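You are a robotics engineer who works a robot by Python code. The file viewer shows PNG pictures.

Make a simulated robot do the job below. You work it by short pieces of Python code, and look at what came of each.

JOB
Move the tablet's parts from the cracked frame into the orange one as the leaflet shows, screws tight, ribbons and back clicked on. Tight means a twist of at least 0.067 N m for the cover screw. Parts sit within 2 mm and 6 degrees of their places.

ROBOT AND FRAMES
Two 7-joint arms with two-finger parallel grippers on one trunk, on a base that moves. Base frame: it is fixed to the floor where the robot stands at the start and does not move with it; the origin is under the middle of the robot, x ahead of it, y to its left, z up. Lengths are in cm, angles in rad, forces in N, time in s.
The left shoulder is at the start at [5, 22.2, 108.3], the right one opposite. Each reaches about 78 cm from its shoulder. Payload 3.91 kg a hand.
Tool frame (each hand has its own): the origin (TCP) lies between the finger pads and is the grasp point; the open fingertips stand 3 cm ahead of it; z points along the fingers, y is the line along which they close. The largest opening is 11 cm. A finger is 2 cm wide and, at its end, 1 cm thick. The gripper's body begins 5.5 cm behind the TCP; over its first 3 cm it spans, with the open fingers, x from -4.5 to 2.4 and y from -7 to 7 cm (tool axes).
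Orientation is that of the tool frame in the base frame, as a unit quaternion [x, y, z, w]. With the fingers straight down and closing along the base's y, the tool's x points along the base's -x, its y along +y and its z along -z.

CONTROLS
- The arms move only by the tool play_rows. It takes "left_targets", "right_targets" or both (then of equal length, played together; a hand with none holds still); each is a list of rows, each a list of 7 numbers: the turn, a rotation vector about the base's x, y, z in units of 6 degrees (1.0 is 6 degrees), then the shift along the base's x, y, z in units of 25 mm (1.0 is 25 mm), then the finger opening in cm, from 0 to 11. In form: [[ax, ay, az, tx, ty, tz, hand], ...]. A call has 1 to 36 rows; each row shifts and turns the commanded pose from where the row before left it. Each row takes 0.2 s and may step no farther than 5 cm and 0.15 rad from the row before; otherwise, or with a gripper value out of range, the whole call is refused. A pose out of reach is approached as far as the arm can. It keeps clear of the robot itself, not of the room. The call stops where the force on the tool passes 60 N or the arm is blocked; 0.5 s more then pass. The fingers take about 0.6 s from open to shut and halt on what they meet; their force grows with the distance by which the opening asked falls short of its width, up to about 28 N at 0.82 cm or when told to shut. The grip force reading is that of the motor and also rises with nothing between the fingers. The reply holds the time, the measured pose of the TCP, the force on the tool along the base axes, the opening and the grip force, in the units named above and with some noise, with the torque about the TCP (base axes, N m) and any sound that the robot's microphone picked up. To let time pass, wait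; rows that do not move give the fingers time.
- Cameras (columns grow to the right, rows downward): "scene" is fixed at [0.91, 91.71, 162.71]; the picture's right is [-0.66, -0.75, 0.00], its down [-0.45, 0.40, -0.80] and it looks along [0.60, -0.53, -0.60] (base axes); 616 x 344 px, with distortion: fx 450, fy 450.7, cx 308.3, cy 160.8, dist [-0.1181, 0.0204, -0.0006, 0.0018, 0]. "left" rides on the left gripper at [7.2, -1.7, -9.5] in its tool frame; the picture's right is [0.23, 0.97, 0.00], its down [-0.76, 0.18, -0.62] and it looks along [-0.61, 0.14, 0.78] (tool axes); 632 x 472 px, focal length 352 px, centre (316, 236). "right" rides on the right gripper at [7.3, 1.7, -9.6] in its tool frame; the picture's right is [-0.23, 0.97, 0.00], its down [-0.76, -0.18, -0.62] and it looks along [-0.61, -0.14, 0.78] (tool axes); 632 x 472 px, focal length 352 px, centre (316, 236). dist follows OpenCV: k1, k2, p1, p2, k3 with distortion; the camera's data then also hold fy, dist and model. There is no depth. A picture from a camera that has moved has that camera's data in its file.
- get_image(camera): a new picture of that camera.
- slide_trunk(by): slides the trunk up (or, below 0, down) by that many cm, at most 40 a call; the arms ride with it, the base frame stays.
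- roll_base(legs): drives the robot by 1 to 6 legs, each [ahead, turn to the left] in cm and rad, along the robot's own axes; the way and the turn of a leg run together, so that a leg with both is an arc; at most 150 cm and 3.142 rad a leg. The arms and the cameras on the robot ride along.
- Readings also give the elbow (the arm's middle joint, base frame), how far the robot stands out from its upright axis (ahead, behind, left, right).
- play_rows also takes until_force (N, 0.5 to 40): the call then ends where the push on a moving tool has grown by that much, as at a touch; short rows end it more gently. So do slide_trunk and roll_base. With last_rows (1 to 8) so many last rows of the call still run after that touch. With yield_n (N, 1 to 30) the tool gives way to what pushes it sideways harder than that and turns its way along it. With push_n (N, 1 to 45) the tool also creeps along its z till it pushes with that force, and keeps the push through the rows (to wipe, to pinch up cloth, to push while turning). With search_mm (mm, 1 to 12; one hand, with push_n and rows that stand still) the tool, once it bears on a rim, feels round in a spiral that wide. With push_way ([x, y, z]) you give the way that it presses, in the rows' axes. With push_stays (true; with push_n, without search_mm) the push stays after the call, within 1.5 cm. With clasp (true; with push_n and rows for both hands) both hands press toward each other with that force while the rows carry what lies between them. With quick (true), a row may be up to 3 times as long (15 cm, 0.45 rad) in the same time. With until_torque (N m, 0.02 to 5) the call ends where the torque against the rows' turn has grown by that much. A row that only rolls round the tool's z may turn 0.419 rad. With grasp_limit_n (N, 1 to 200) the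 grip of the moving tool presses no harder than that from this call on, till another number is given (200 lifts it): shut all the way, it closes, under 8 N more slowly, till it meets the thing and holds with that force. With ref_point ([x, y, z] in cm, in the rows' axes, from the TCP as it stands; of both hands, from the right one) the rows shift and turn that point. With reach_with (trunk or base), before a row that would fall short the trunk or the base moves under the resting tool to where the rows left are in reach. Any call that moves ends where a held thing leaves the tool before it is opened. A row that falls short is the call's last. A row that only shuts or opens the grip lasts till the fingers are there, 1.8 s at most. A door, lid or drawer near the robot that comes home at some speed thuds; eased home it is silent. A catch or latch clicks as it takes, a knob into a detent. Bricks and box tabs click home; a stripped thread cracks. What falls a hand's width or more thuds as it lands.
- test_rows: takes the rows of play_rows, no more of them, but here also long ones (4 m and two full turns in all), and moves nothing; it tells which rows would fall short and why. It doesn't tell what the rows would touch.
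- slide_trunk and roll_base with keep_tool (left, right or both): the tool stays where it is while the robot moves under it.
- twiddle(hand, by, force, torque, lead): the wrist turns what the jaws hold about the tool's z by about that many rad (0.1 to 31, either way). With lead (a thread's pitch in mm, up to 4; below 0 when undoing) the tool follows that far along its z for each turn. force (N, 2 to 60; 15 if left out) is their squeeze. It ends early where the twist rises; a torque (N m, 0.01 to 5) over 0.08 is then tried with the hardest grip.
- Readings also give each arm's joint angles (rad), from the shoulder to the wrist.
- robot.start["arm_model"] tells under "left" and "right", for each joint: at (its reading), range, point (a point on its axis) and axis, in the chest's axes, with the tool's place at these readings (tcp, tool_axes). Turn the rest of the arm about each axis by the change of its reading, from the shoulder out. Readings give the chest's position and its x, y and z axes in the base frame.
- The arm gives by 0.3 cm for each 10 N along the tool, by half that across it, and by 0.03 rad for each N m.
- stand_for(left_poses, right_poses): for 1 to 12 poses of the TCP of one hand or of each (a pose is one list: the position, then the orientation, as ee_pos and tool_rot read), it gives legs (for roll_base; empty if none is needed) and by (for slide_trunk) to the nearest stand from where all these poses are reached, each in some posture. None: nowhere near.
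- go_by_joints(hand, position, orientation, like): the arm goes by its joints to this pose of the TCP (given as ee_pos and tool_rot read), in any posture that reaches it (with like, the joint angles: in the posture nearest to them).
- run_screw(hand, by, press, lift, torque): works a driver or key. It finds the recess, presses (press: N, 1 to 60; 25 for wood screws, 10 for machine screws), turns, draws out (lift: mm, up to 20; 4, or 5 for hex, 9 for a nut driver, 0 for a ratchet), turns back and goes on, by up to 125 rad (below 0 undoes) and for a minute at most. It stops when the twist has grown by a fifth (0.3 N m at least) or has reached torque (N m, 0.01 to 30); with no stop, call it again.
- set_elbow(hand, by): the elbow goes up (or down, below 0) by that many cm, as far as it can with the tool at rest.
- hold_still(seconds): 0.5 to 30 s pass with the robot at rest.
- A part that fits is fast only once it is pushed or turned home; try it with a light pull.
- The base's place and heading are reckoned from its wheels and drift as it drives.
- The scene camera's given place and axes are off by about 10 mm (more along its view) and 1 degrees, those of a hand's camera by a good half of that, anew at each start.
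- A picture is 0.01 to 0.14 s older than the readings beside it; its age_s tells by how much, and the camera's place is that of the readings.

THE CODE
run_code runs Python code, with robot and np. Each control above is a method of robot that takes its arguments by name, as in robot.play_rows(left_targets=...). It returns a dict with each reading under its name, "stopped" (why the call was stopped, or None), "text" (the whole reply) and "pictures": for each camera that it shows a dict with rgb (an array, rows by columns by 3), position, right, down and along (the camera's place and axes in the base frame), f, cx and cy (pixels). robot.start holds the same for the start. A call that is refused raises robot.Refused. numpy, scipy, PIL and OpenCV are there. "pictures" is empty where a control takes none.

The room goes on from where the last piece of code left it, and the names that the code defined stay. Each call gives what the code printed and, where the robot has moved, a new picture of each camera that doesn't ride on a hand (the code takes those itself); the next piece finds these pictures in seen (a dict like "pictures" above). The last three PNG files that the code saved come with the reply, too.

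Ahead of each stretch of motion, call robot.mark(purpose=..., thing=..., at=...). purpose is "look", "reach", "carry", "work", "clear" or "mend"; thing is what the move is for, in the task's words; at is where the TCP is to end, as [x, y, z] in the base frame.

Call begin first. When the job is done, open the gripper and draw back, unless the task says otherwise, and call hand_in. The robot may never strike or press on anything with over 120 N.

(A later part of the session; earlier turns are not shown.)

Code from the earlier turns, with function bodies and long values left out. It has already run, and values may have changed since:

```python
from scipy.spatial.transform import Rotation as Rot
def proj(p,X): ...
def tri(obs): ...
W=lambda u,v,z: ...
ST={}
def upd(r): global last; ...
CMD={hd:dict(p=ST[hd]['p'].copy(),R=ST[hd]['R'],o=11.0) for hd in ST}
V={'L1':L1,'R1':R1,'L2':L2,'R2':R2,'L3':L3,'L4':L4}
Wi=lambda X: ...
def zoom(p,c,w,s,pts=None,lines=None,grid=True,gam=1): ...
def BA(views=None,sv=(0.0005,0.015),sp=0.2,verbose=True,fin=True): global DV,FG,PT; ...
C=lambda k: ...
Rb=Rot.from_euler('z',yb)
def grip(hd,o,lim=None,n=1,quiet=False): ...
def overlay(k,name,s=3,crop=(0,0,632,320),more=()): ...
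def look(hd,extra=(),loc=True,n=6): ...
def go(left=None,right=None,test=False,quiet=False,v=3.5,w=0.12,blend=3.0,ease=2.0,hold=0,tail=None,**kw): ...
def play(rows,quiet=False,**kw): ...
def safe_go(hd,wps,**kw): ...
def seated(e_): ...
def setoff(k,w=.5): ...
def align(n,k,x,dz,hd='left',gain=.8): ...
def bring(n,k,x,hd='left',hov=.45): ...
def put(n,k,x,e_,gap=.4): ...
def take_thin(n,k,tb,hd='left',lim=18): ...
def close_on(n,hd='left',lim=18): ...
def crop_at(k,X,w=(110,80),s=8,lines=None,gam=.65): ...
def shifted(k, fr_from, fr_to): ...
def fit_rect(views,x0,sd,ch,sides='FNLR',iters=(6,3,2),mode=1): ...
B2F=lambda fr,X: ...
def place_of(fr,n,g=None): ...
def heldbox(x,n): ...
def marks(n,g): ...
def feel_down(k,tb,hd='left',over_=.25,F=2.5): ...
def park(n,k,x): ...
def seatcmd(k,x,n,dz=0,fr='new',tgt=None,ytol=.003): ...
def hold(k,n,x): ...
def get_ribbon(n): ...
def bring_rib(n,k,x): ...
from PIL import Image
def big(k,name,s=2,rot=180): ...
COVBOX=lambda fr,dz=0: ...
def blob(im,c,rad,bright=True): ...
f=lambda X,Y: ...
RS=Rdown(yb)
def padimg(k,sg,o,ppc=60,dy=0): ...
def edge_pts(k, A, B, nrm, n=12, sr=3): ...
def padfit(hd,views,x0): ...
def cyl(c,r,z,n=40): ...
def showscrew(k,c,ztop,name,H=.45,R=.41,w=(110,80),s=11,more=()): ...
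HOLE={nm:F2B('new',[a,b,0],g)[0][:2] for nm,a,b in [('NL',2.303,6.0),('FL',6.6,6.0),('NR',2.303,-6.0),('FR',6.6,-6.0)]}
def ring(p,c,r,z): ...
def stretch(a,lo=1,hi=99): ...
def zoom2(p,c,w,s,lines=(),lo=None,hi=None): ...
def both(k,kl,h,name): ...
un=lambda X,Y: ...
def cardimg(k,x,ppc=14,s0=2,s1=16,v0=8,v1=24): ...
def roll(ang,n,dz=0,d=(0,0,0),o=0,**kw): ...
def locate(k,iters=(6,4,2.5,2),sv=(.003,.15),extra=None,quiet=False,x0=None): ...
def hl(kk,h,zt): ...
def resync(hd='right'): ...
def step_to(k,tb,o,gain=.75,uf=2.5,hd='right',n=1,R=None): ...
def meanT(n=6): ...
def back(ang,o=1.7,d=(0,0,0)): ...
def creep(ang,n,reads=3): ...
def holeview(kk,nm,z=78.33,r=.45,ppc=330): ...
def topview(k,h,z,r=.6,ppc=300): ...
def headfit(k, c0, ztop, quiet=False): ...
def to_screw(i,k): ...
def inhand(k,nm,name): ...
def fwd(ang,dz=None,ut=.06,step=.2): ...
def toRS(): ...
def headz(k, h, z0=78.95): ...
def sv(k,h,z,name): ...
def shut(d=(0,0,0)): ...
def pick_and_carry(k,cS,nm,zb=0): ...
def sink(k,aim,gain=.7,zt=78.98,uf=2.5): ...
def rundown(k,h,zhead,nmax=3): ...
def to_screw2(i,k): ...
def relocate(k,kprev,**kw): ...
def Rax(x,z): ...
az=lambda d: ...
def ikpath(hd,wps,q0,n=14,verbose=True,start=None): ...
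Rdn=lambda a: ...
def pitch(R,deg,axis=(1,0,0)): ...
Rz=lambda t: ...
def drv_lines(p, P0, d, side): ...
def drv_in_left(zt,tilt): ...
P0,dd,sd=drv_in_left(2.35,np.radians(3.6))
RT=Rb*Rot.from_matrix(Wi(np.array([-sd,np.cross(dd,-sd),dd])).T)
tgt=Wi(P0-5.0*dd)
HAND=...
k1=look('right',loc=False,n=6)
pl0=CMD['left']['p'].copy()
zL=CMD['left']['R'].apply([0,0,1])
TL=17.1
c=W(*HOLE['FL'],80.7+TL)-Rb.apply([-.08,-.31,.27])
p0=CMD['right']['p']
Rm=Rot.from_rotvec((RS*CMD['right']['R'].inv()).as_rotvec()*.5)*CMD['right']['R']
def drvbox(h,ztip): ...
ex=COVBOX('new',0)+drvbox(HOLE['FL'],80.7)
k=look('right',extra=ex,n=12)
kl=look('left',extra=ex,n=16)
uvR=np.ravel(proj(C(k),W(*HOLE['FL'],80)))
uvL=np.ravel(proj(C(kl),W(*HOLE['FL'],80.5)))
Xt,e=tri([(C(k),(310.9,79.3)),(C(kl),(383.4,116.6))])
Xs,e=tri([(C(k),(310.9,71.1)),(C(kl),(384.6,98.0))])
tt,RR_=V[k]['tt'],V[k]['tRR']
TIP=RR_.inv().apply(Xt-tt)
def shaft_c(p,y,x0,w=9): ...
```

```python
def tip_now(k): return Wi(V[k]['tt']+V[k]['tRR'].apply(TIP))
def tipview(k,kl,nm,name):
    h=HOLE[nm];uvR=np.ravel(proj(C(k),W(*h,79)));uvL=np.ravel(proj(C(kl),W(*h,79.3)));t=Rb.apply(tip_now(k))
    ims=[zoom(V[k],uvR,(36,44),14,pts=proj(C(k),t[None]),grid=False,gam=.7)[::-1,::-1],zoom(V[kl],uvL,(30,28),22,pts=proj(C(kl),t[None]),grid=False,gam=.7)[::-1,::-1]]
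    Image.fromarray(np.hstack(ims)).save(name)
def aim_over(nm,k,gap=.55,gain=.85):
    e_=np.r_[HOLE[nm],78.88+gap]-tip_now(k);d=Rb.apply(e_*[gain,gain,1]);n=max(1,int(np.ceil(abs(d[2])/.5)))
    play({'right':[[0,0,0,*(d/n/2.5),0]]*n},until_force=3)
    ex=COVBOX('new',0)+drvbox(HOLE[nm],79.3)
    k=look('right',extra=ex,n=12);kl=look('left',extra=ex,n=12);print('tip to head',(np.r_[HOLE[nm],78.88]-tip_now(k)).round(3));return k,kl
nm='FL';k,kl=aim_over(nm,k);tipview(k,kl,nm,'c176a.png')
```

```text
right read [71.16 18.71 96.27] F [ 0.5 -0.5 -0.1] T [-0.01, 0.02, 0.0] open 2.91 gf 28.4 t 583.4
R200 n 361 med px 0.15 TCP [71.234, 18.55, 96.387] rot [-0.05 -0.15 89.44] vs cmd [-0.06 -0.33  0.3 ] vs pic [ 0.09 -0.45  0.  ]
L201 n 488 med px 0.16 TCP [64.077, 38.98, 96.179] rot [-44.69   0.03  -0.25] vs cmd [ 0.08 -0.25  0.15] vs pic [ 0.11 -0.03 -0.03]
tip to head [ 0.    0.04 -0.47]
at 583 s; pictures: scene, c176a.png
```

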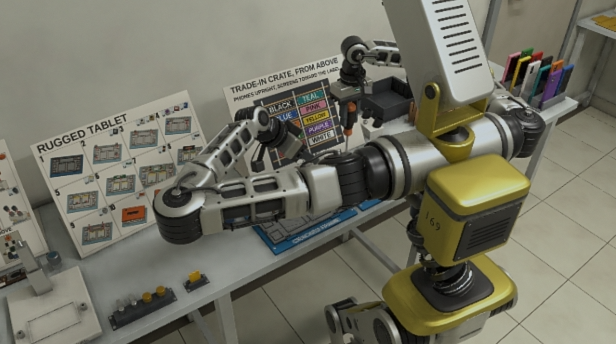

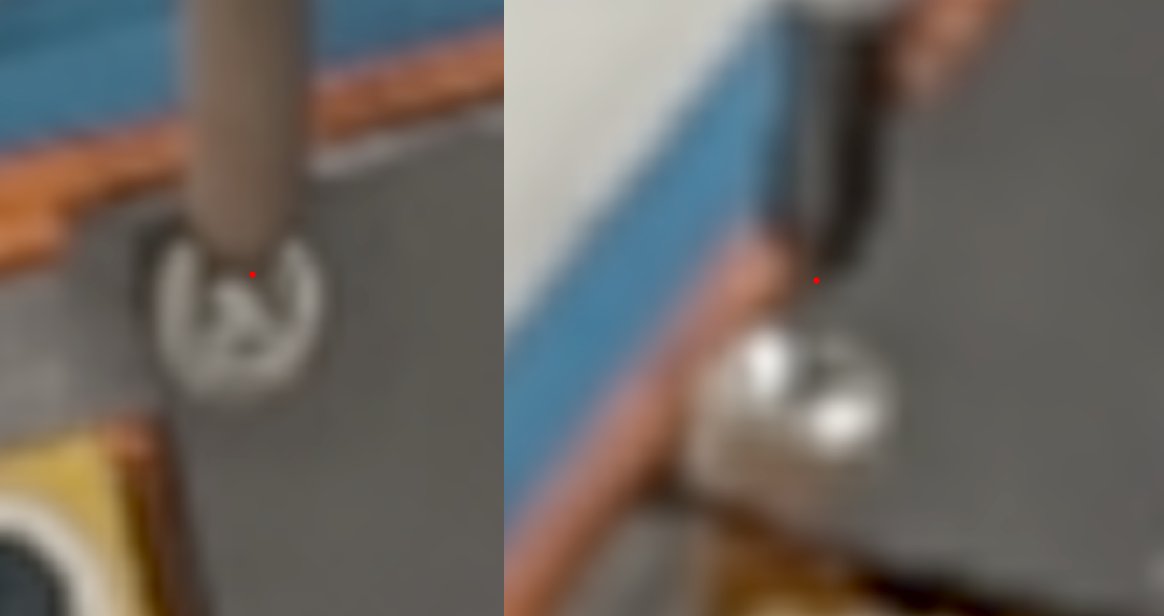

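```python
robot.mark(purpose='work',thing='screw',at=W(*HOLE[nm],78.6+17.04).tolist())
r=robot.run_screw(hand='right',by=14,press=10,lift=4,torque=.10);upd(r);print(r['text'][r['text'].find('right_ee'):]);print('clock',r['clock'],r['stopped'])
resync();CMD['right']['o']=0.
ex=COVBOX('new',0)+drvbox(HOLE[nm],79.0)
k=look('right',extra=ex,n=12);kl=look('left',extra=ex,n=12);print('tip to head',(np.r_[HOLE[nm],78.88]-tip_now(k)).round(3))
tipview(k,kl,nm,'c177a.png');overlay(k,'c177b.png',2)
```

```text
right_ee_pos: [72.98, 9.4, 95.64]
right_tool_rot: [0.833, 0.553, 0.004, 0.002]
right_wrist_force: [0.9, -0.2, -0.8]
right_torque: [-0.01, 0.04, -0.05]
right_opening: 2.91
right_grasp_force: 27.8
right_joint angles: [1.634, 0.218, -1.426, 1.573, -1.515, 1.723, -0.141]
right_elbow: [56.48, -14.18, 109.88]
trunk travel left (down, up): [-32.0, 16.2]
robot x, y, heading: [33.04, 22.49, -0.332]
stands out: [48.1, 29.3, 58.2, 32.5]
chest position: [32.68, 22.49, 107.81]
chest axes: [[0.9456, -0.3253, 0.0001], [0.3253, 0.9456, 0.0], [-0.0001, 0.0, 1.0]]
turned: 5.184
stopped: the twist has grown
clock 616.2 the twist has grown
R202 n 256 med px 0.13 TCP [71.162, 18.598, 95.689] rot [ -0.11  -0.48 -15.5 ] vs cmd [ 0.01 -0.15  0.05] vs pic [-0.11 -0.35 -0.06]
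L203 n 489 med px 0.18 TCP [64.041, 38.977, 96.17] rot [-44.7    0.01  -0.23] vs cmd [ 0.04 -0.25  0.14] vs pic [ 0.11 -0.05 -0.06]
tip to head [-0.   -0.    0.23]
at 616 s; pictures: scene, c177a.png, c177b.png
```

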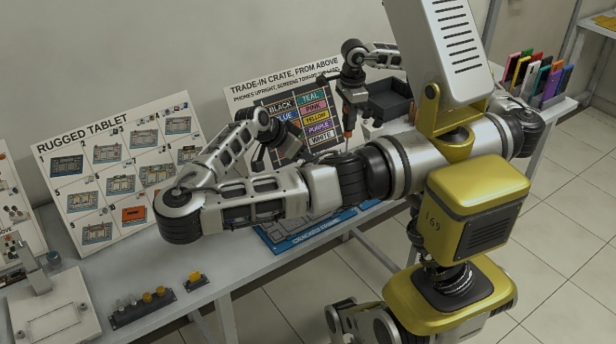

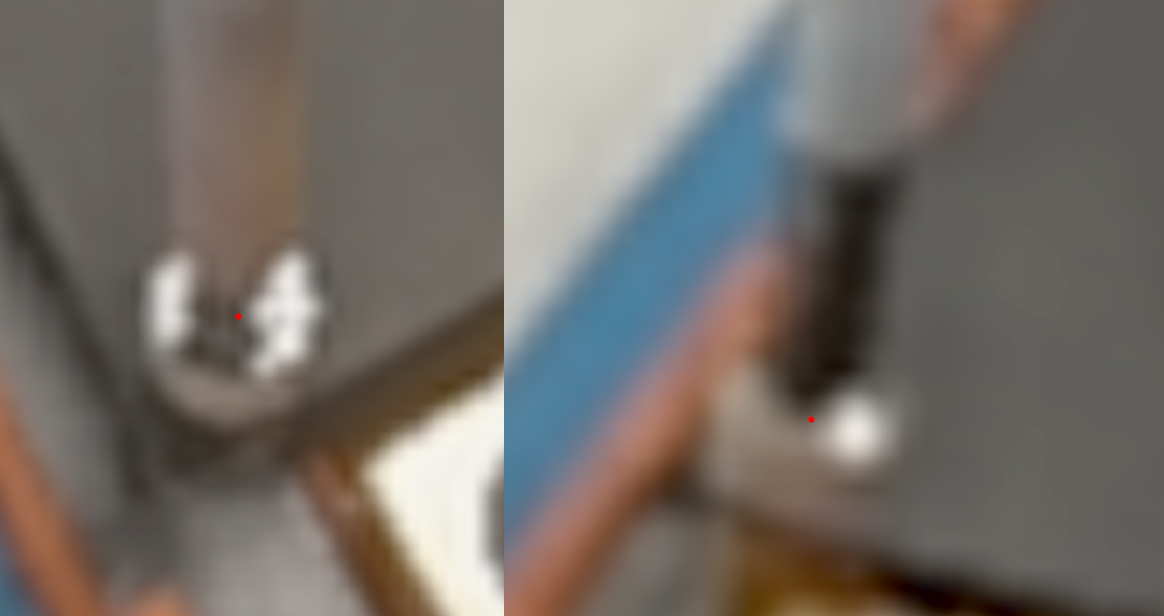

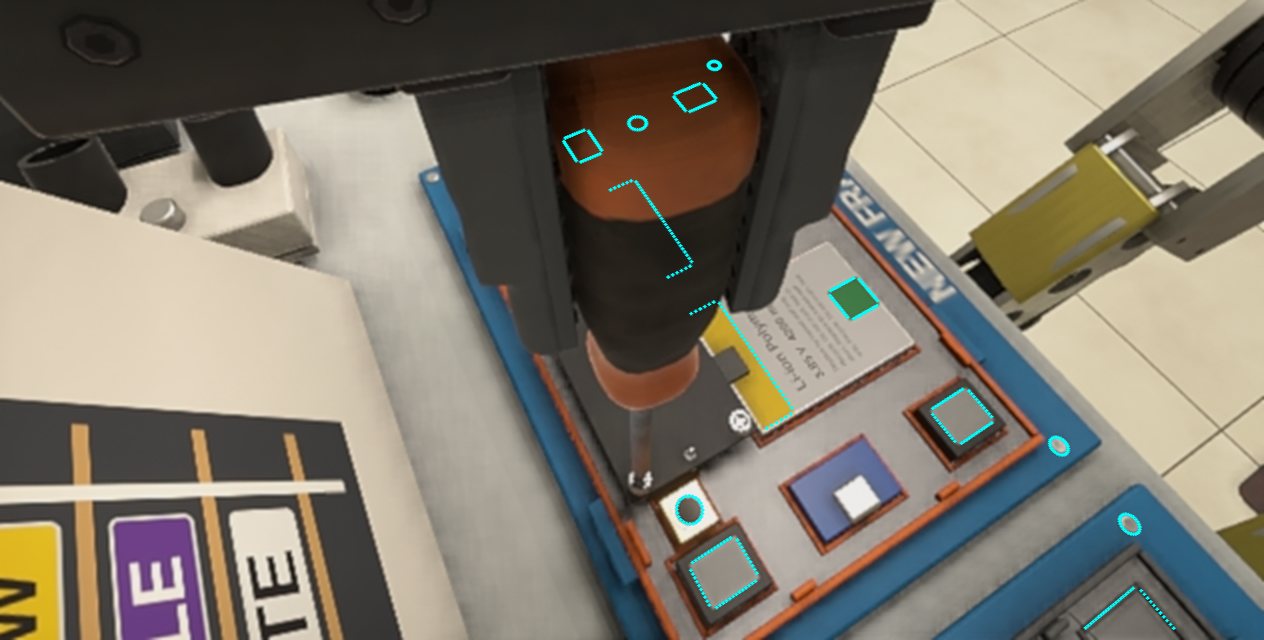

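```python
def twist_check(goal=.085,step=.012,nmax=25,press=.27):
    r=play({'right':[[0,0,0,0,0,-press/2/2.5,0]]*2},quiet=True);print('press',r['right_wrist_force'])
    T=[]
    for i in range(nmax):
        r=roll(step,1,quiet=True);t=[r['right_torque'][2]]
        if t[0]>.045:
            for j in range(2): r=robot.play_rows(right_targets=[[0,0,0,0,0,0,0]]);t.append(r['right_torque'][2])
        T.append((round((i+1)*step,3),t,r['right_wrist_force'][2]))
        if 'heard' in r['text']: print(r['text'][r['text'].find('heard'):])
        if len(t)>1 and np.mean(t)>=goal: break
    upd(r)
    for x in T: print(x)
twist_check()
```

```text
press [-0.5, -1.0, 6.6]
(0.012, [-0.04], 6.6)
(0.024, [0.05, 0.0, 0.03], 5.6)
(0.036, [0.06, 0.05, 0.07], 6.5)
(0.048, [0.03], 6.1)
(0.06, [0.05, 0.0, -0.02], 5.4)
(0.072, [0.04], 6.2)
(0.084, [0.04], 5.9)
(0.096, [0.07, 0.03, 0.02], 6.6)
(0.108, [0.01], 6.5)
(0.12, [0.02], 5.9)
(0.132, [0.04], 5.6)
(0.144, [0.02], 6.5)
(0.156, [0.03], 5.9)
(0.168, [0.01], 7.4)
(0.18, [0.02], 7.7)
(0.192, [0.08, 0.1, 0.06], 6.6)
(0.204, [0.07, 0.09, 0.04], 6.9)
(0.216, [0.14, 0.1, 0.12], 6.2)
at 630 s; pictures: scene
```

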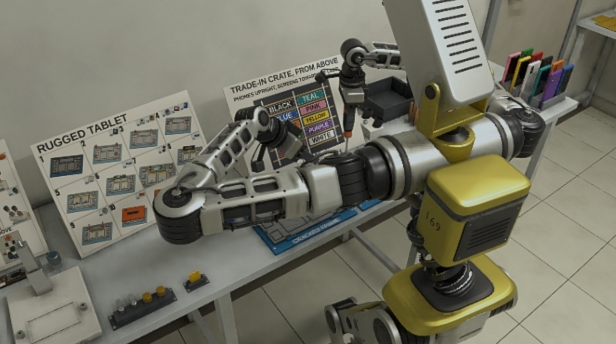

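```python
def upright(R):
    z=R.apply([0,0,1]);ax=np.cross(z,[0,0,-1]);return Rot.from_rotvec(ax)*R
def next_screw(nm,k,unroll=.08):
    robot.mark(purpose='carry',thing='screwdriver',at=W(*HOLE[nm],79.43+17.04).tolist())
    c0,R0=V[k]['cmd'];tt,RR_=V[k]['tt'],V[k]['tRR']
    Rn=upright(RR_);dR=Rn*RR_.inv()
    c=c0+W(*HOLE[nm],79.5)-Rn.apply(TIP)-tt
    Rc=Rot.from_euler('z',unroll)*dR*CMD['right']['R'];p0=CMD['right']['p'].copy()
    play({'right':[[0,0,unroll/np.radians(6),0,0,.25/2.5,0],[0,0,0,0,0,.5/2.5,0]]},quiet=True)
    safe_go('right',[(np.r_[p0[:2],c[2]+.9],None,0,.5),(c+[0,0,.9],Rc,0,.5),(c,Rc,0)],v=1.8,ease=2)
    ex=COVBOX('new',0)+drvbox(HOLE[nm],79.3)
    k=look('right',extra=ex,n=12);kl=look('left',extra=ex,n=12);print('tip to head',(np.r_[HOLE[nm],78.87]-tip_now(k)).round(3));return k,kl
nm='NR';k,kl=next_screw(nm,k);tipview(k,kl,nm,'c178a.png')
```

```text
right read [67.1   6.75 96.32] F [ 0.3  0.  -1.2] T [-0.03, 0.03, 0.01] open 2.91 gf 28.3 t 633.8
R204 n 215 med px 0.09 TCP [67.056, 6.501, 96.435] rot [ -0.1    0.23 -23.83] vs cmd [ 0.02 -0.17 -0.06] vs pic [-0.18 -0.39  0.  ]
L205 n 491 med px 0.15 TCP [64.076, 38.995, 96.168] rot [-44.73   0.04  -0.25] vs cmd [ 0.08 -0.23  0.14] vs pic [ 0.12 -0.03 -0.05]
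tip to head [ 0.06  0.04 -0.52]
at 634 s; pictures: scene, c178a.png
```

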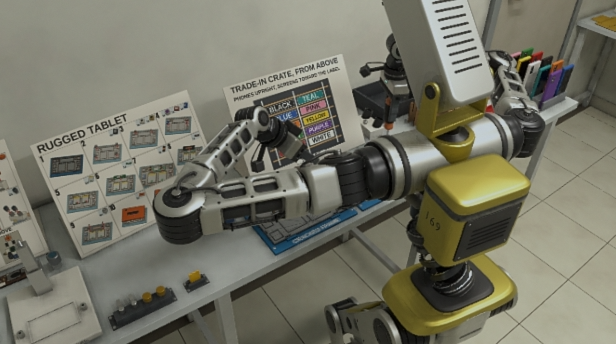

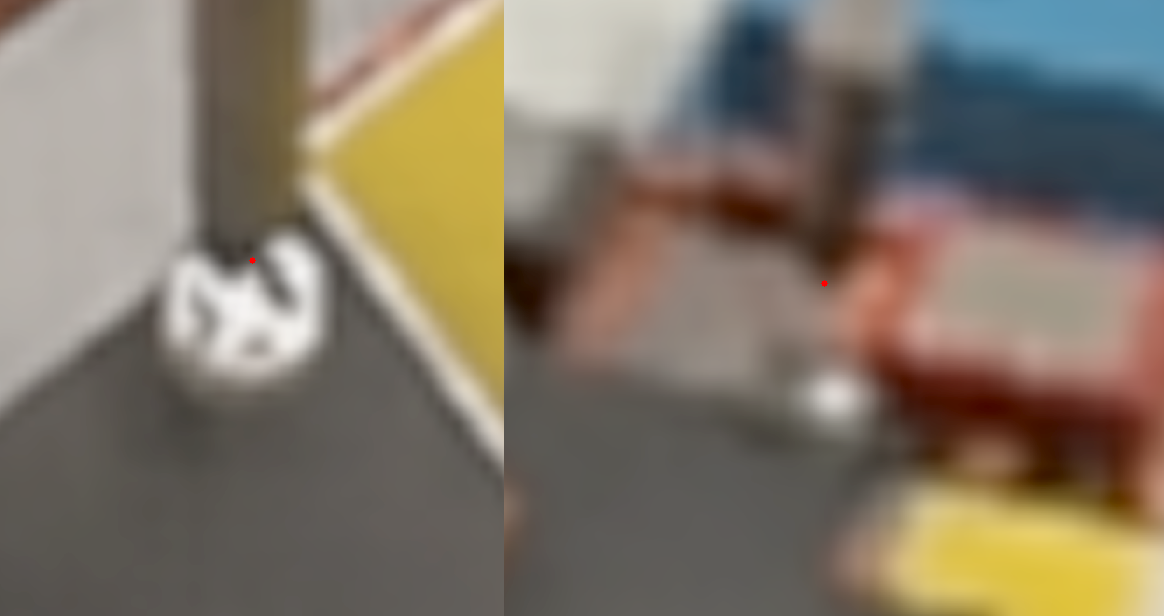

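```python
def tighten(nm,name,by=10):
    robot.mark(purpose='work',thing='screw',at=W(*HOLE[nm],78.6+17.04).tolist())
    r=robot.run_screw(hand='right',by=by,press=10,lift=4,torque=.10);upd(r);print(r['text'][r['text'].find('chest axes'):].split('\n',1)[1]);print('clock',r['clock'],r['right_wrist_force'],r['right_torque'],ST['right']['q'])
    resync();CMD['right']['o']=0.
    ex=COVBOX('new',0)+drvbox(HOLE[nm],79.0)
    k=look('right',extra=ex,n=12);kl=look('left',extra=ex,n=12);print('tip to head',(np.r_[HOLE[nm],78.87]-tip_now(k)).round(3))
    tipview(k,kl,nm,name);return k,kl
k,kl=tighten(nm,'c179a.png')
```

```text
turned: 4.311
stopped: the twist has grown
clock 667.0 [0.4, -0.1, -0.7] [-0.03, -0.02, 0.02] [ 1.65  0.64 -1.45  1.89 -1.46  1.71  1.3 ]
R206 n 941 med px 0.13 TCP [66.889, 6.544, 95.611] rot [   0.29   -0.21 -104.22] vs cmd [-0.19  0.02  0.09] vs pic [-0.11 -0.29 -0.  ]
L207 n 483 med px 0.16 TCP [64.046, 38.997, 96.176] rot [-44.73   0.01  -0.24] vs cmd [ 0.05 -0.23  0.15] vs pic [ 0.11 -0.03 -0.06]
tip to head [ 0.   -0.03  0.3 ]
at 667 s; pictures: scene, c179a.png
```

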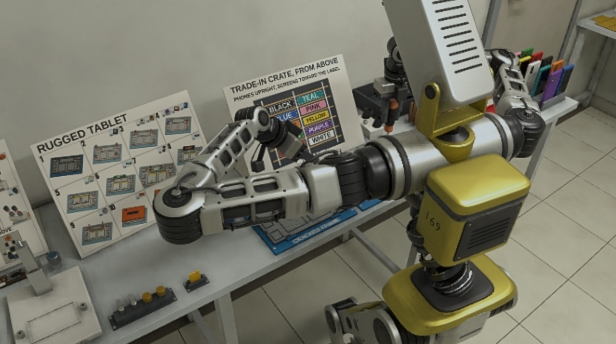

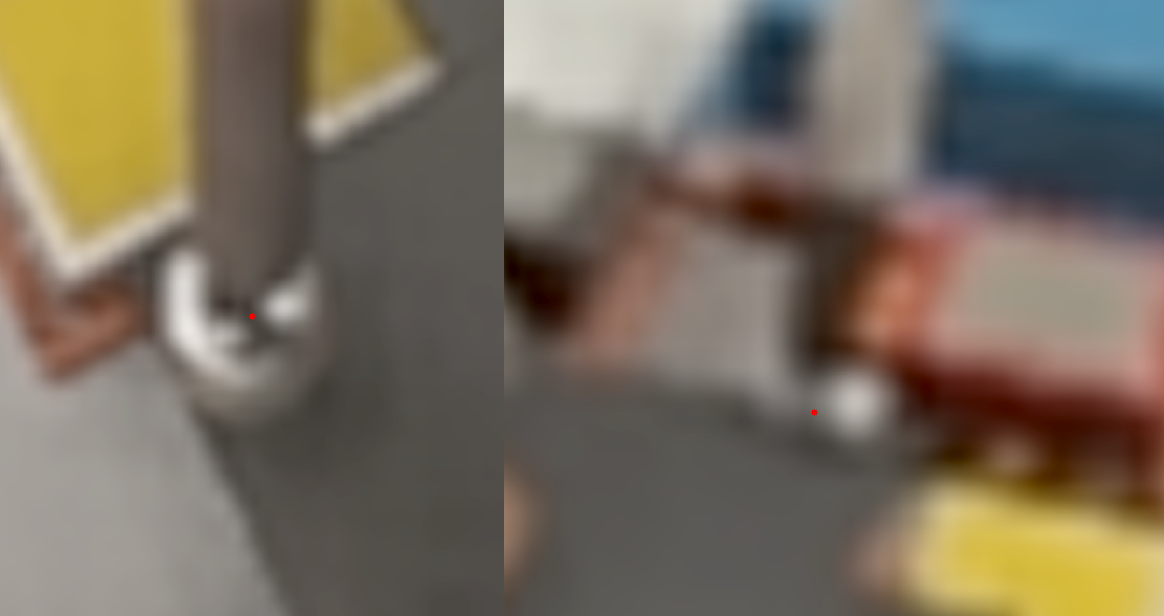

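```python
def twist_check(goal=.085,step=.016,nmax=20,press=.27,first=.10):
    r=play({'right':[[0,0,0,0,0,-press/2.5,0],[0,0,-first/2/np.radians(6),0,0,0,0],[0,0,-first/2/np.radians(6),0,0,0,0]]},quiet=True,until_torque=.1);print('press',r['right_wrist_force'],r['right_torque'],r['stopped'])
    T=[]
    for i in range(nmax):
        r=roll(step,1,quiet=True);t=[r['right_torque'][2]]
        if t[0]>.06:
            for j in range(2): r=robot.play_rows(right_targets=[[0,0,0,0,0,0,0]]);t.append(r['right_torque'][2])
        T.append((round(first+(i+1)*step,3),t,r['right_wrist_force'][2]))
        if 'heard' in r['text']: print(r['text'][r['text'].find('heard'):])
        if len(t)>1 and np.mean(t)>=goal: break
    upd(r)
    for x in T: print(x)
twist_check()
```

```text
press [0.0, 0.1, 6.8] [-0.02, 0.07, 0.05] None
(0.116, [0.02], 6.3)
(0.132, [0.07, 0.03, 0.02], 7.0)
(0.148, [0.01], 6.1)
(0.164, [0.02], 7.0)
(0.18, [0.09, 0.12, 0.1], 6.8)
at 672 s; pictures: scene
```

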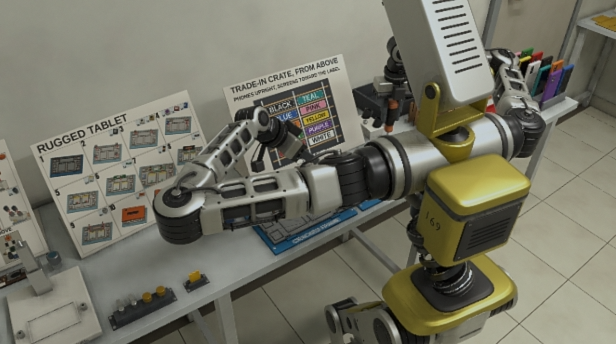

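```python
def next_screw(nm,k,unroll=.08,more=0.):
    robot.mark(purpose='carry',thing='screwdriver',at=W(*HOLE[nm],79.43+17.04).tolist())
    c0,R0=V[k]['cmd'];tt,RR_=V[k]['tt'],V[k]['tRR']
    Rn=upright(RR_);dR=Rn*RR_.inv()
    c=c0+W(*HOLE[nm],79.5)-Rn.apply([0,0,TIP[2]])-tt
    Rc=Rot.from_euler('z',unroll+more)*dR*CMD['right']['R'];p0=CMD['right']['p'].copy()
    play({'right':[[0,0,unroll/np.radians(6),0,0,.25/2.5,0],[0,0,0,0,0,.5/2.5,0]]},quiet=True)
    safe_go('right',[(np.r_[p0[:2],c[2]+.9],None,0,.5),(c+[0,0,.9],Rc,0,.5),(c,Rc,0)],v=1.8,w=.14,ease=2)
    ex=COVBOX('new',0)+drvbox(HOLE[nm],79.3)
    k=look('right',extra=ex,n=12);kl=look('left',extra=ex,n=12);print('tip to head',(np.r_[HOLE[nm],78.87]-tip_now(k)).round(3));return k,kl
nm='FR';k,kl=next_screw(nm,k,more=.7);tipview(k,kl,nm,'c180a.png')
```

```text
right read [71.62  6.64 96.59] F [-0.5  0.1 -0.4] T [0.05, 0.01, 0.02] open 2.91 gf 28.4 t 674.4
R208 n 543 med px 0.15 TCP [71.486, 6.431, 96.656] rot [ -0.1    0.05 -70.21] vs cmd [-0.01 -0.12  0.21] vs pic [-0.12 -0.35  0.08]
L209 n 485 med px 0.16 TCP [64.057, 38.986, 96.184] rot [-44.71   0.01  -0.25] vs cmd [ 0.06 -0.24  0.16] vs pic [ 0.11 -0.03 -0.04]
tip to head [-0.15  0.11 -0.74]
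at 674 s; pictures: scene, c180a.png
```

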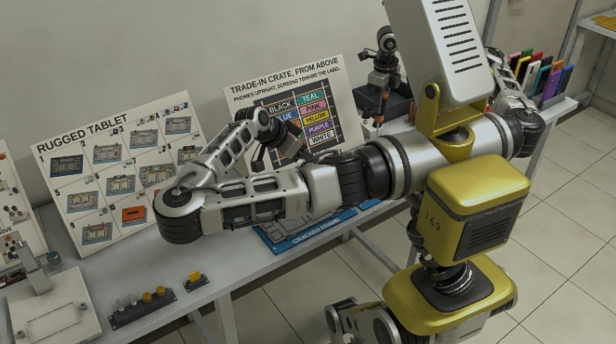

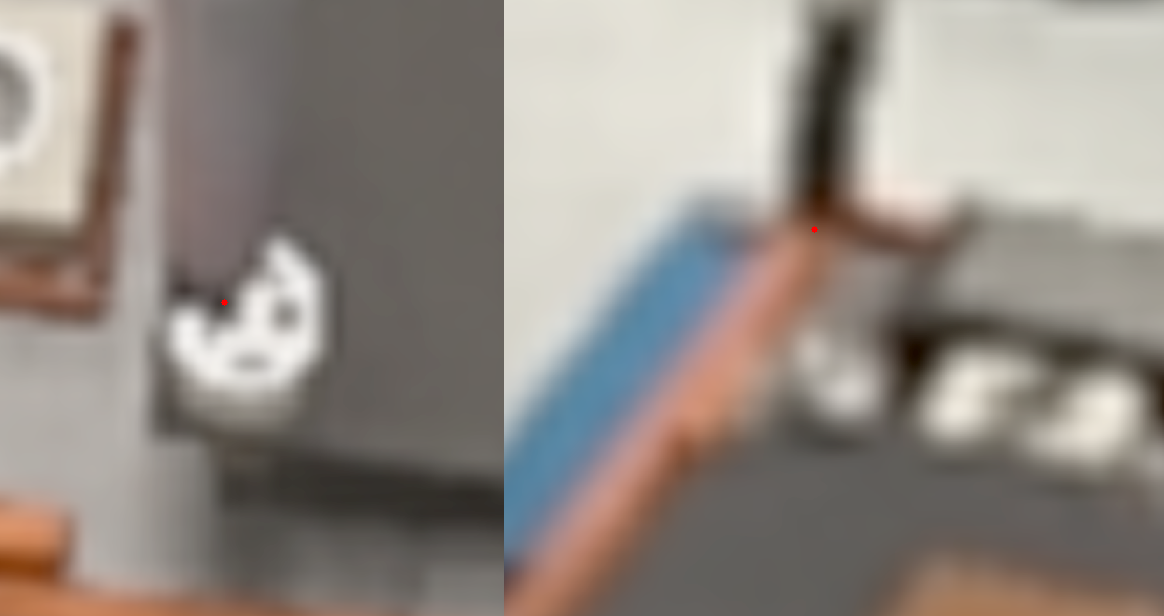

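```python
k,kl=aim_over(nm,k,gap=.5,gain=.8)
e_=np.r_[HOLE[nm],78.87]-tip_now(k);assert np.linalg.norm(e_[:2])<.13
k,kl=tighten(nm,'c181a.png')
```

```text
right read [71.48  6.71 96.25] F [-0.1  0.1 -0.9] T [-0.02, -0.03, 0.0] open 2.91 gf 28.0 t 675.1
R210 n 517 med px 0.15 TCP [71.319, 6.47, 96.344] rot [ -0.11   0.01 -70.31] vs cmd [-0.05 -0.17  0.13] vs pic [-0.13 -0.33 -0.05]
L211 n 485 med px 0.17 TCP [64.061, 38.982, 96.178] rot [-44.71   0.02  -0.25] vs cmd [ 0.06 -0.24  0.15] vs pic [ 0.11 -0.03 -0.04]
tip to head [ 0.01  0.08 -0.42]
turned: 0.838
stopped: the twist has grown
clock 700.7 [-0.6, -0.2, 0.0] [0.05, -0.05, -0.01] [ 1.6   0.54 -1.38  1.68 -1.52  1.77  1.22]
R212 n 915 med px 0.12 TCP [71.317, 6.672, 95.747] rot [  -0.33   -0.21 -105.69] vs cmd [-0.03 -0.11  0.12] vs pic [-0.29 -0.2  -0.07]
L213 n 493 med px 0.17 TCP [64.046, 38.998, 96.182] rot [-44.71   0.    -0.24] vs cmd [ 0.05 -0.23  0.16] vs pic [ 0.11 -0.04 -0.05]
tip to head [-0.   -0.05  0.16]
at 701 s; pictures: scene, c181a.png
```

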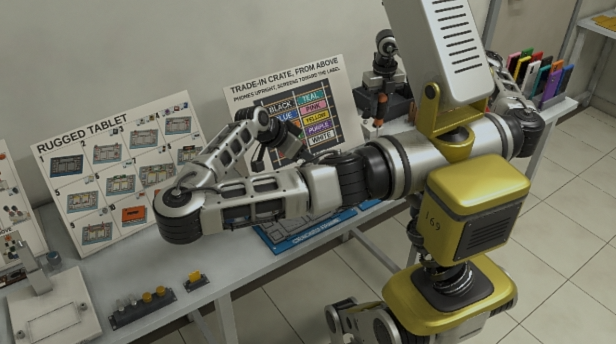

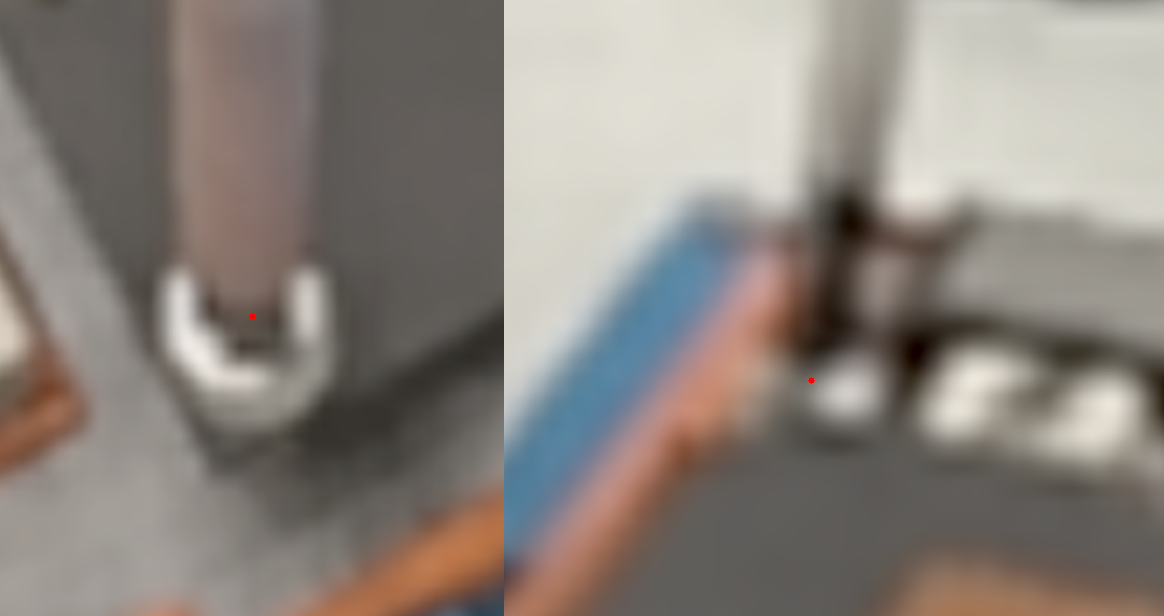

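```python
twist_check(press=.36)
k=look('right',extra=COVBOX('new',0)+drvbox(HOLE[nm],79.0),n=8);print('tip to head',(np.r_[HOLE[nm],78.87]-tip_now(k)).round(3))
```

```text
right read [71.43  6.99 95.7 ] F [-0.7  1.1 -0.9] T [0.06, 0.04, 0.0] open 2.91 gf 28.1 t 701.8
   ['stopped in row 3 (right hand): the torque grew by the amount asked; the commanded pose is now the measured one']
press [-0.5, 1.2, -0.9] [0.06, 0.04, 0.0] stopped in row 3 (right hand): the torque grew by the amount asked; the commanded pose is now the measured one
(0.116, [0.03], 0.6)
(0.132, [0.08, 0.04, 0.06], -0.1)
(0.148, [0.12, 0.08, 0.09], 0.6)
R214 n 807 med px 0.16 TCP [71.373, 6.807, 95.747] rot [  -0.78   -0.52 -112.66] vs cmd [0.02 0.03 0.48] vs pic [-0.07 -0.25 -0.01]
tip to head [-0.01 -0.05  0.16]
at 705 s; pictures: scene
```

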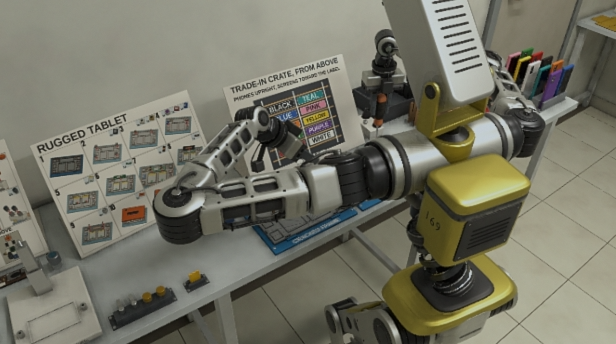

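```python
nm='NL';k,kl=next_screw(nm,k,more=2.2);tipview(k,kl,nm,'c182a.png')
```

```text
right read [67.15 18.65 96.54] F [-1.5 -0.3  0.6] T [0.02, 0.05, 0.03] open 2.91 gf 28.0 t 709.8
R215 n 175 med px 0.15 TCP [67.185, 18.371, 96.545] rot [-0.07  0.39 17.72] vs cmd [ 0.24 -0.15  0.48] vs pic [-0.08 -0.34  0.12]
L216 n 479 med px 0.16 TCP [64.056, 38.979, 96.173] rot [-44.71   0.01  -0.24] vs cmd [ 0.06 -0.25  0.15] vs pic [ 0.11 -0.05 -0.05]
tip to head [-0.07  0.22 -0.64]
at 710 s; pictures: scene, c182a.png
```

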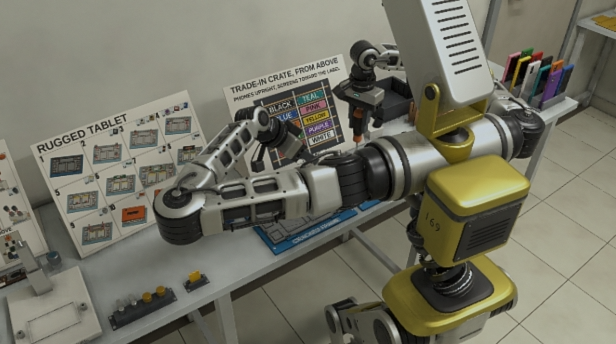

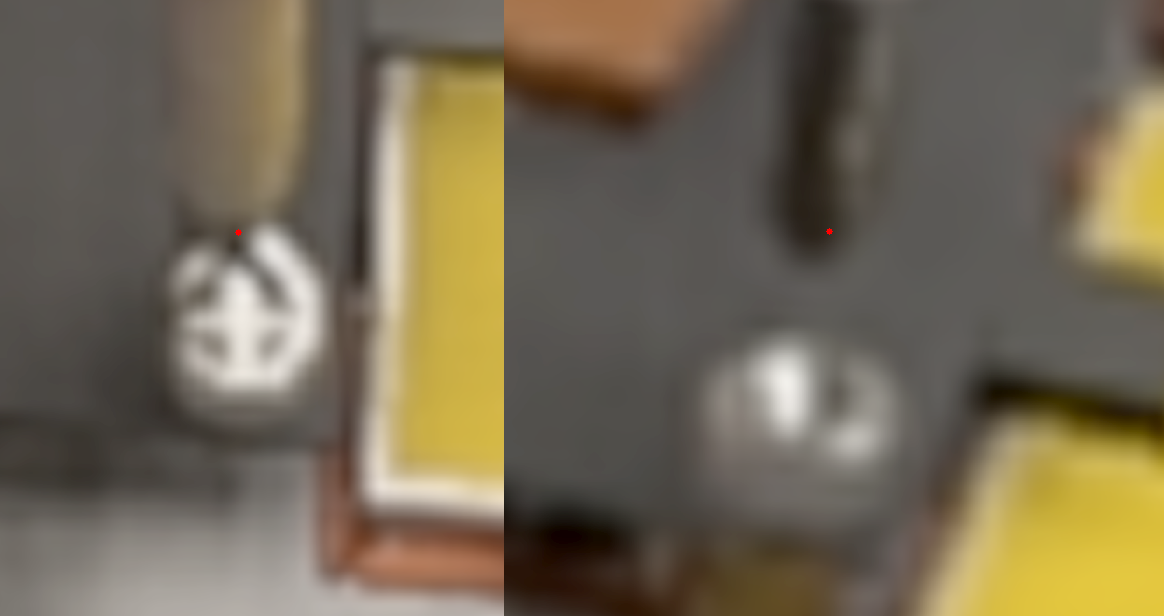

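```python
d=Rb.apply([-.08,.15,-.08]);play({'right':[[0,0,0,*(d/2.5),0]]},until_force=3)
ex=COVBOX('new',0)+drvbox(HOLE[nm],79.3)
k=look('right',extra=ex,n=12);e_=np.r_[HOLE[nm],78.87]-tip_now(k);print(e_)
assert np.linalg.norm(e_[:2])<.14 and e_[2]<-.35
k,kl=tighten(nm,'c183a.png')
```

```text
right read [67.02 18.83 96.35] F [ 0.2  0.6 -0.6] T [0.01, -0.03, 0.01] open 2.91 gf 27.9 t 710.3
R217 n 187 med px 0.16 TCP [67.099, 18.544, 96.398] rot [-0.11  0.37 17.67] vs cmd [ 0.24 -0.13  0.41] vs pic [ 0.08 -0.44  0.05]
[ 0.01  0.05 -0.49]
turned: 0.07
stopped: the twist has grown
clock 727.6 [-0.5, -0.7, 0.0] [0.0, 0.01, 0.01] [ 1.63  0.27 -1.41  1.75 -1.48  1.74 -0.09]
R218 n 180 med px 0.13 TCP [66.974, 18.677, 95.7] rot [ -0.57  -0.02 -10.48] vs cmd [-0.04 -0.23  0.01] vs pic [-0.07 -0.28 -0.  ]
L219 n 479 med px 0.17 TCP [64.033, 38.984, 96.177] rot [-44.71  -0.01  -0.22] vs cmd [ 0.03 -0.24  0.15] vs pic [ 0.09 -0.04 -0.05]
tip to head [0.03 0.02 0.21]
at 728 s; pictures: scene, c183a.png
```

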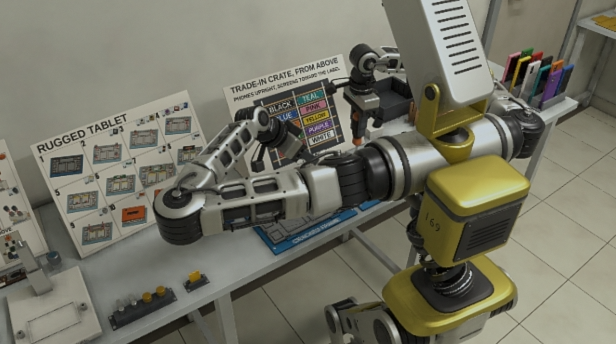

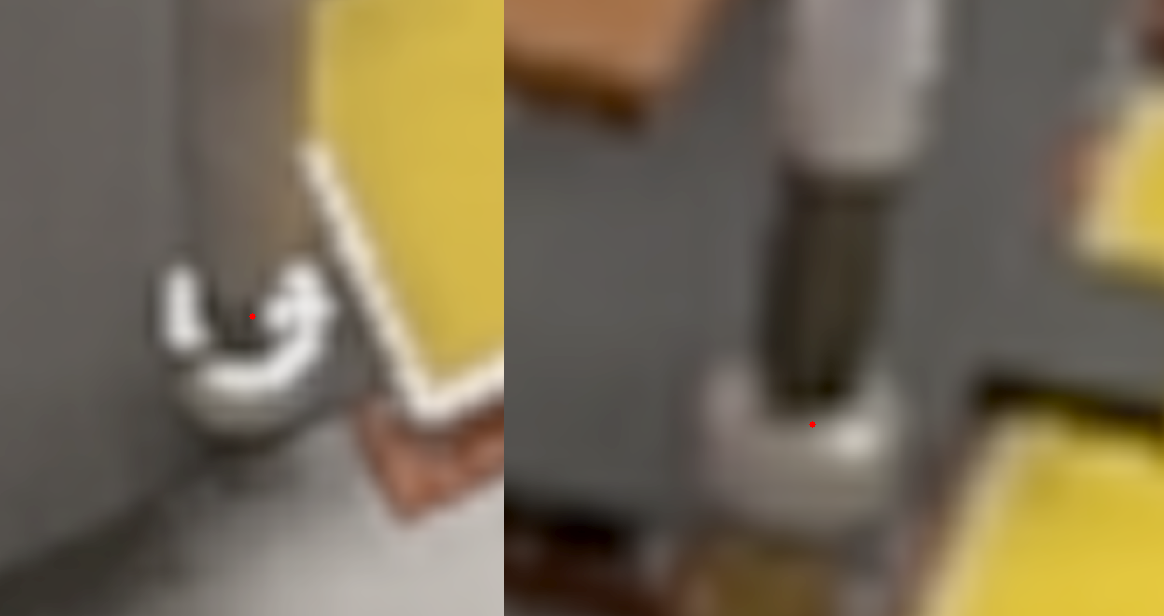

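```python
twist_check(press=.3,first=.06,goal=.09)
k=look('right',extra=COVBOX('new',0)+drvbox(HOLE[nm],79.0),n=8);print('tip to head',(np.r_[HOLE[nm],78.87]-tip_now(k)).round(3))
```

```text
press [-0.1, -0.3, 6.9] [-0.04, 0.06, 0.01] None
(0.076, [0.04], 7.3)
(0.092, [0.03], 5.7)
(0.108, [0.08, 0.06, 0.04], 6.6)
(0.124, [0.17, 0.16, 0.17], 5.8)
R220 n 249 med px 0.15 TCP [66.925, 18.665, 95.717] rot [ -0.48  -0.17 -17.29] vs cmd [-0.09 -0.24  0.33] vs pic [-0.08 -0.21 -0.  ]
tip to head [0.04 0.01 0.19]
at 732 s; pictures: scene
```

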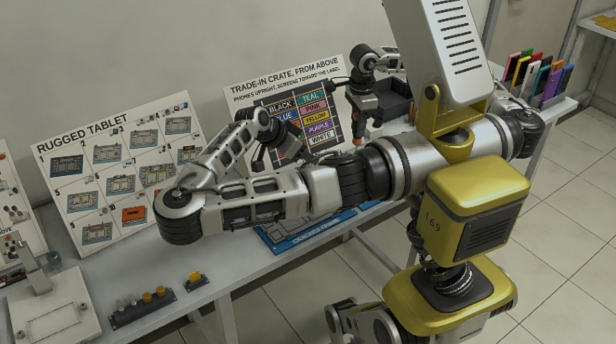

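```python
robot.mark(purpose='carry',thing='screwdriver',at=Rb.apply(tgt).tolist())
off=V['R218']['tt']-V['R218']['cmd'][0];dRo=V['R218']['cmd'][1]*V['R218']['tRR'].inv()
play({'right':[[0,0,.08/np.radians(6),0,0,.28/2.5,0],[0,0,0,0,0,.5/2.5,0]]},quiet=True)
p0=CMD['right']['p'].copy();c=Rb.apply(tgt)-off
wr=[(p0+[0,0,1.8],Rot.from_euler('z',.35)*CMD['right']['R'],0,1),(W(65.5,22,98)-off,pitch(Rdn(165),14),0,3),(c,RT,0)]
safe_go('right',wr,v=1.8,w=.13,ease=2)
k=look('right',loc=False,n=10,extra=COVBOX('new',0));kl=look('left',n=12,extra=COVBOX('new',0)+[((62,22,80),(66,39,97))])
V[k]['extra']=COVBOX('new',0)+[((62.2,23,88),(65.8,31,97.5))];locate(k)
print(Wi(V[k]['tt']),tgt,np.degrees(Wi((V[k]['tRR']*RT.inv()).as_rotvec())))
Image.fromarray(np.hstack([zoom(V[kk],(315,165),(200,300),3,grid=False)[::-1,::-1] for kk in ('R196',k)])).save('c184a.png')
overlay(kl,'c184b.png',5,crop=(250,20,450,180))
```

```text
right read [64.03 26.55 94.04] F [ 0.1 -1.1 -1.5] T [-0.03, 0.0, -0.01] open 2.91 gf 28.1 t 736.5
L222 n 239 med px 0.15 TCP [64.076, 38.969, 96.147] rot [-44.74   0.06  -0.23] vs cmd [ 0.08 -0.26  0.12] vs pic [ 0.13 -0.06 -0.07]
R221 n 591 med px 0.13 TCP [64.076, 26.396, 94.045] rot [ 32.18 -32.75  85.48] vs cmd [ 0.11 -0.27  0.02] vs pic [-0.06 -0.16  0.09]
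[64.08 26.4  94.04] [63.93 26.44 94.04] [-0.02 -0.06 -0.19]
at 737 s; pictures: scene, c184a.png, c184b.png
```

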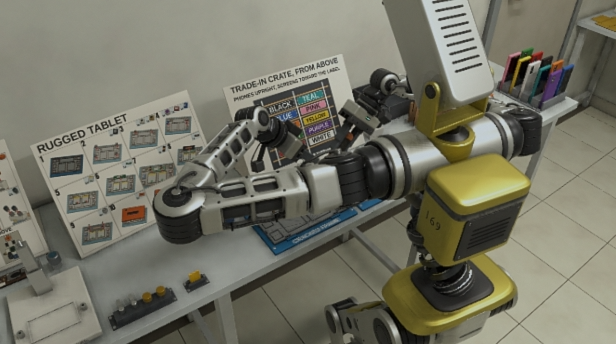

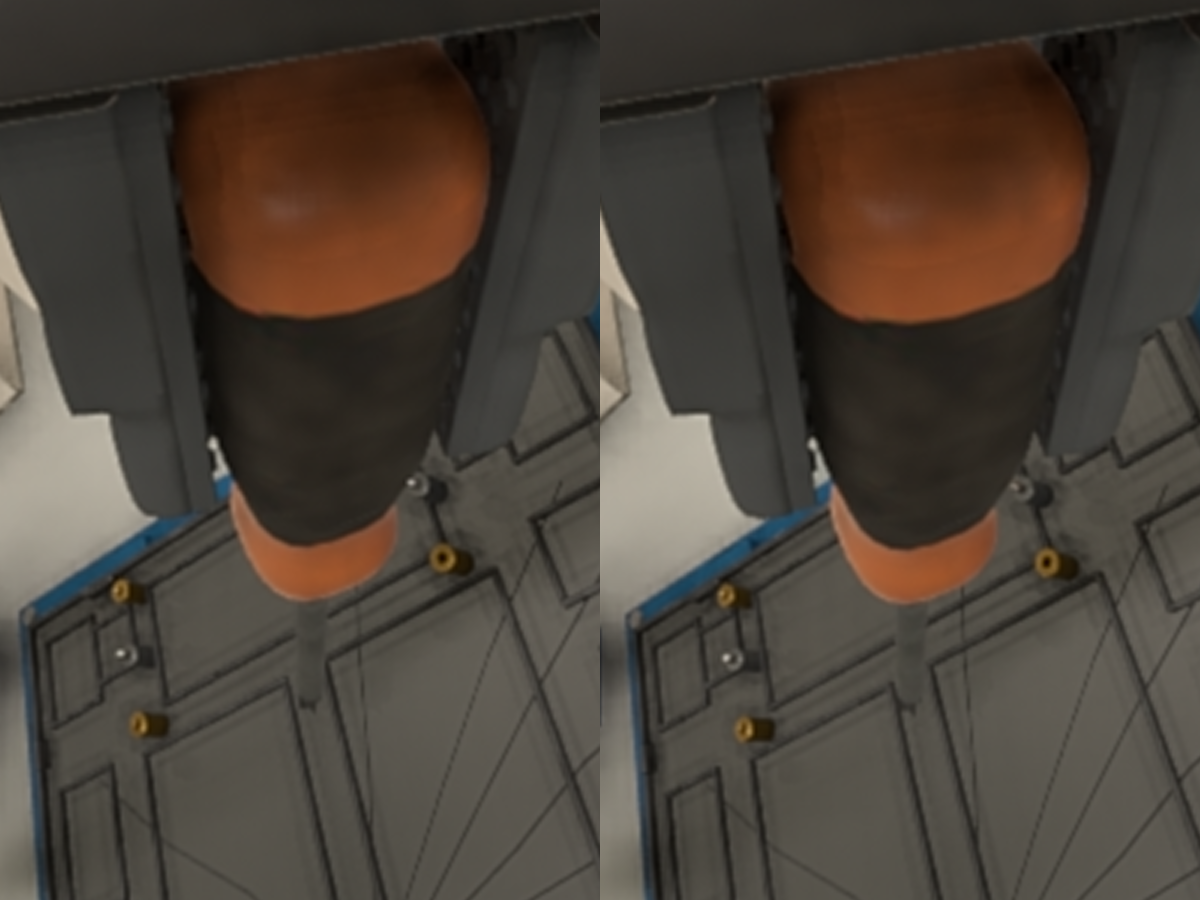

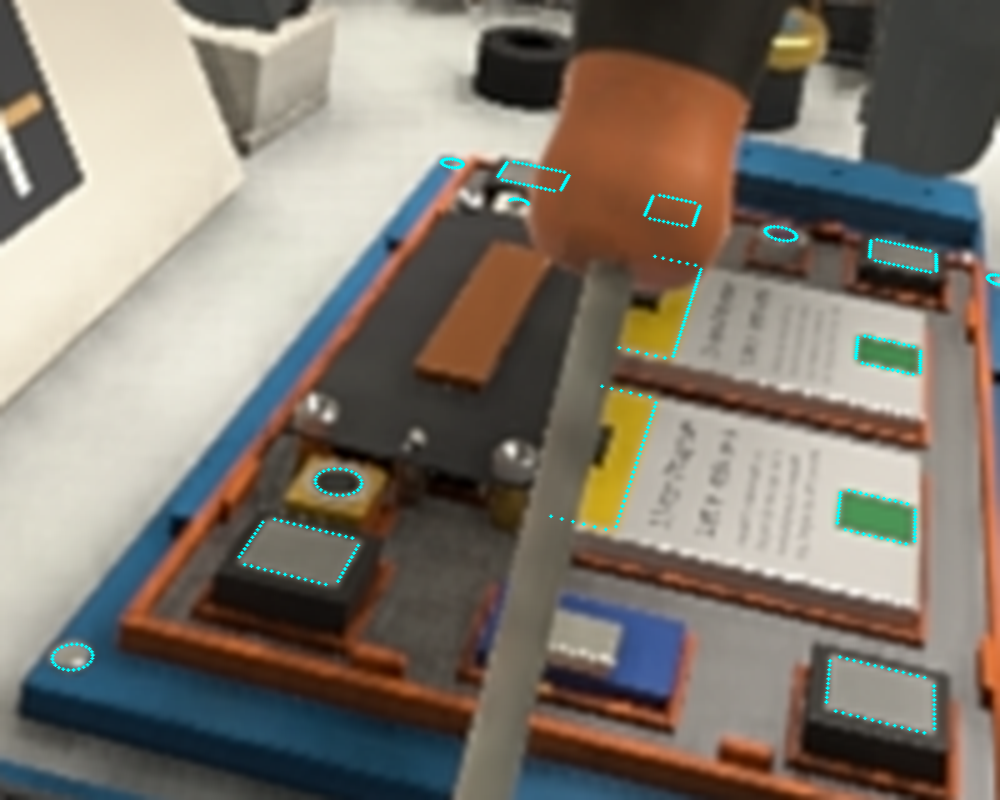

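```python
pl0=HAND['L'][0]+Rb.apply([.09,0,0])
robot.mark(purpose='reach',thing='screwdriver',at=pl0.tolist())
r=go(left=[(pl0-4.5*zL,None,5.0,1.5),(pl0,HAND['L'][1],4.2)],v=1.5,ease=2,until_force=4)
kl=look('left',loc=False,n=10);k=look('right',loc=False,n=6)
Image.fromarray(np.hstack([zoom(V[kk],(320,160),(200,300),3,grid=False)[::-1,::-1] for kk in (HAND['kL'],kl)])).save('c185a.png')
Image.fromarray(np.hstack([zoom(V[kk],(340,130),(200,200),3,grid=False)[::-1,::-1] for kk in (HAND['kR'],k)])).save('c185b.png')
```

```text
left read [64.05 31.63 91.57] F [-0.2  0.4  0.3] T [0.0, -0.02, -0.03] open 4.25 gf 0.1 t 740.7
at 741 s; pictures: scene, c185a.png, c185b.png
```

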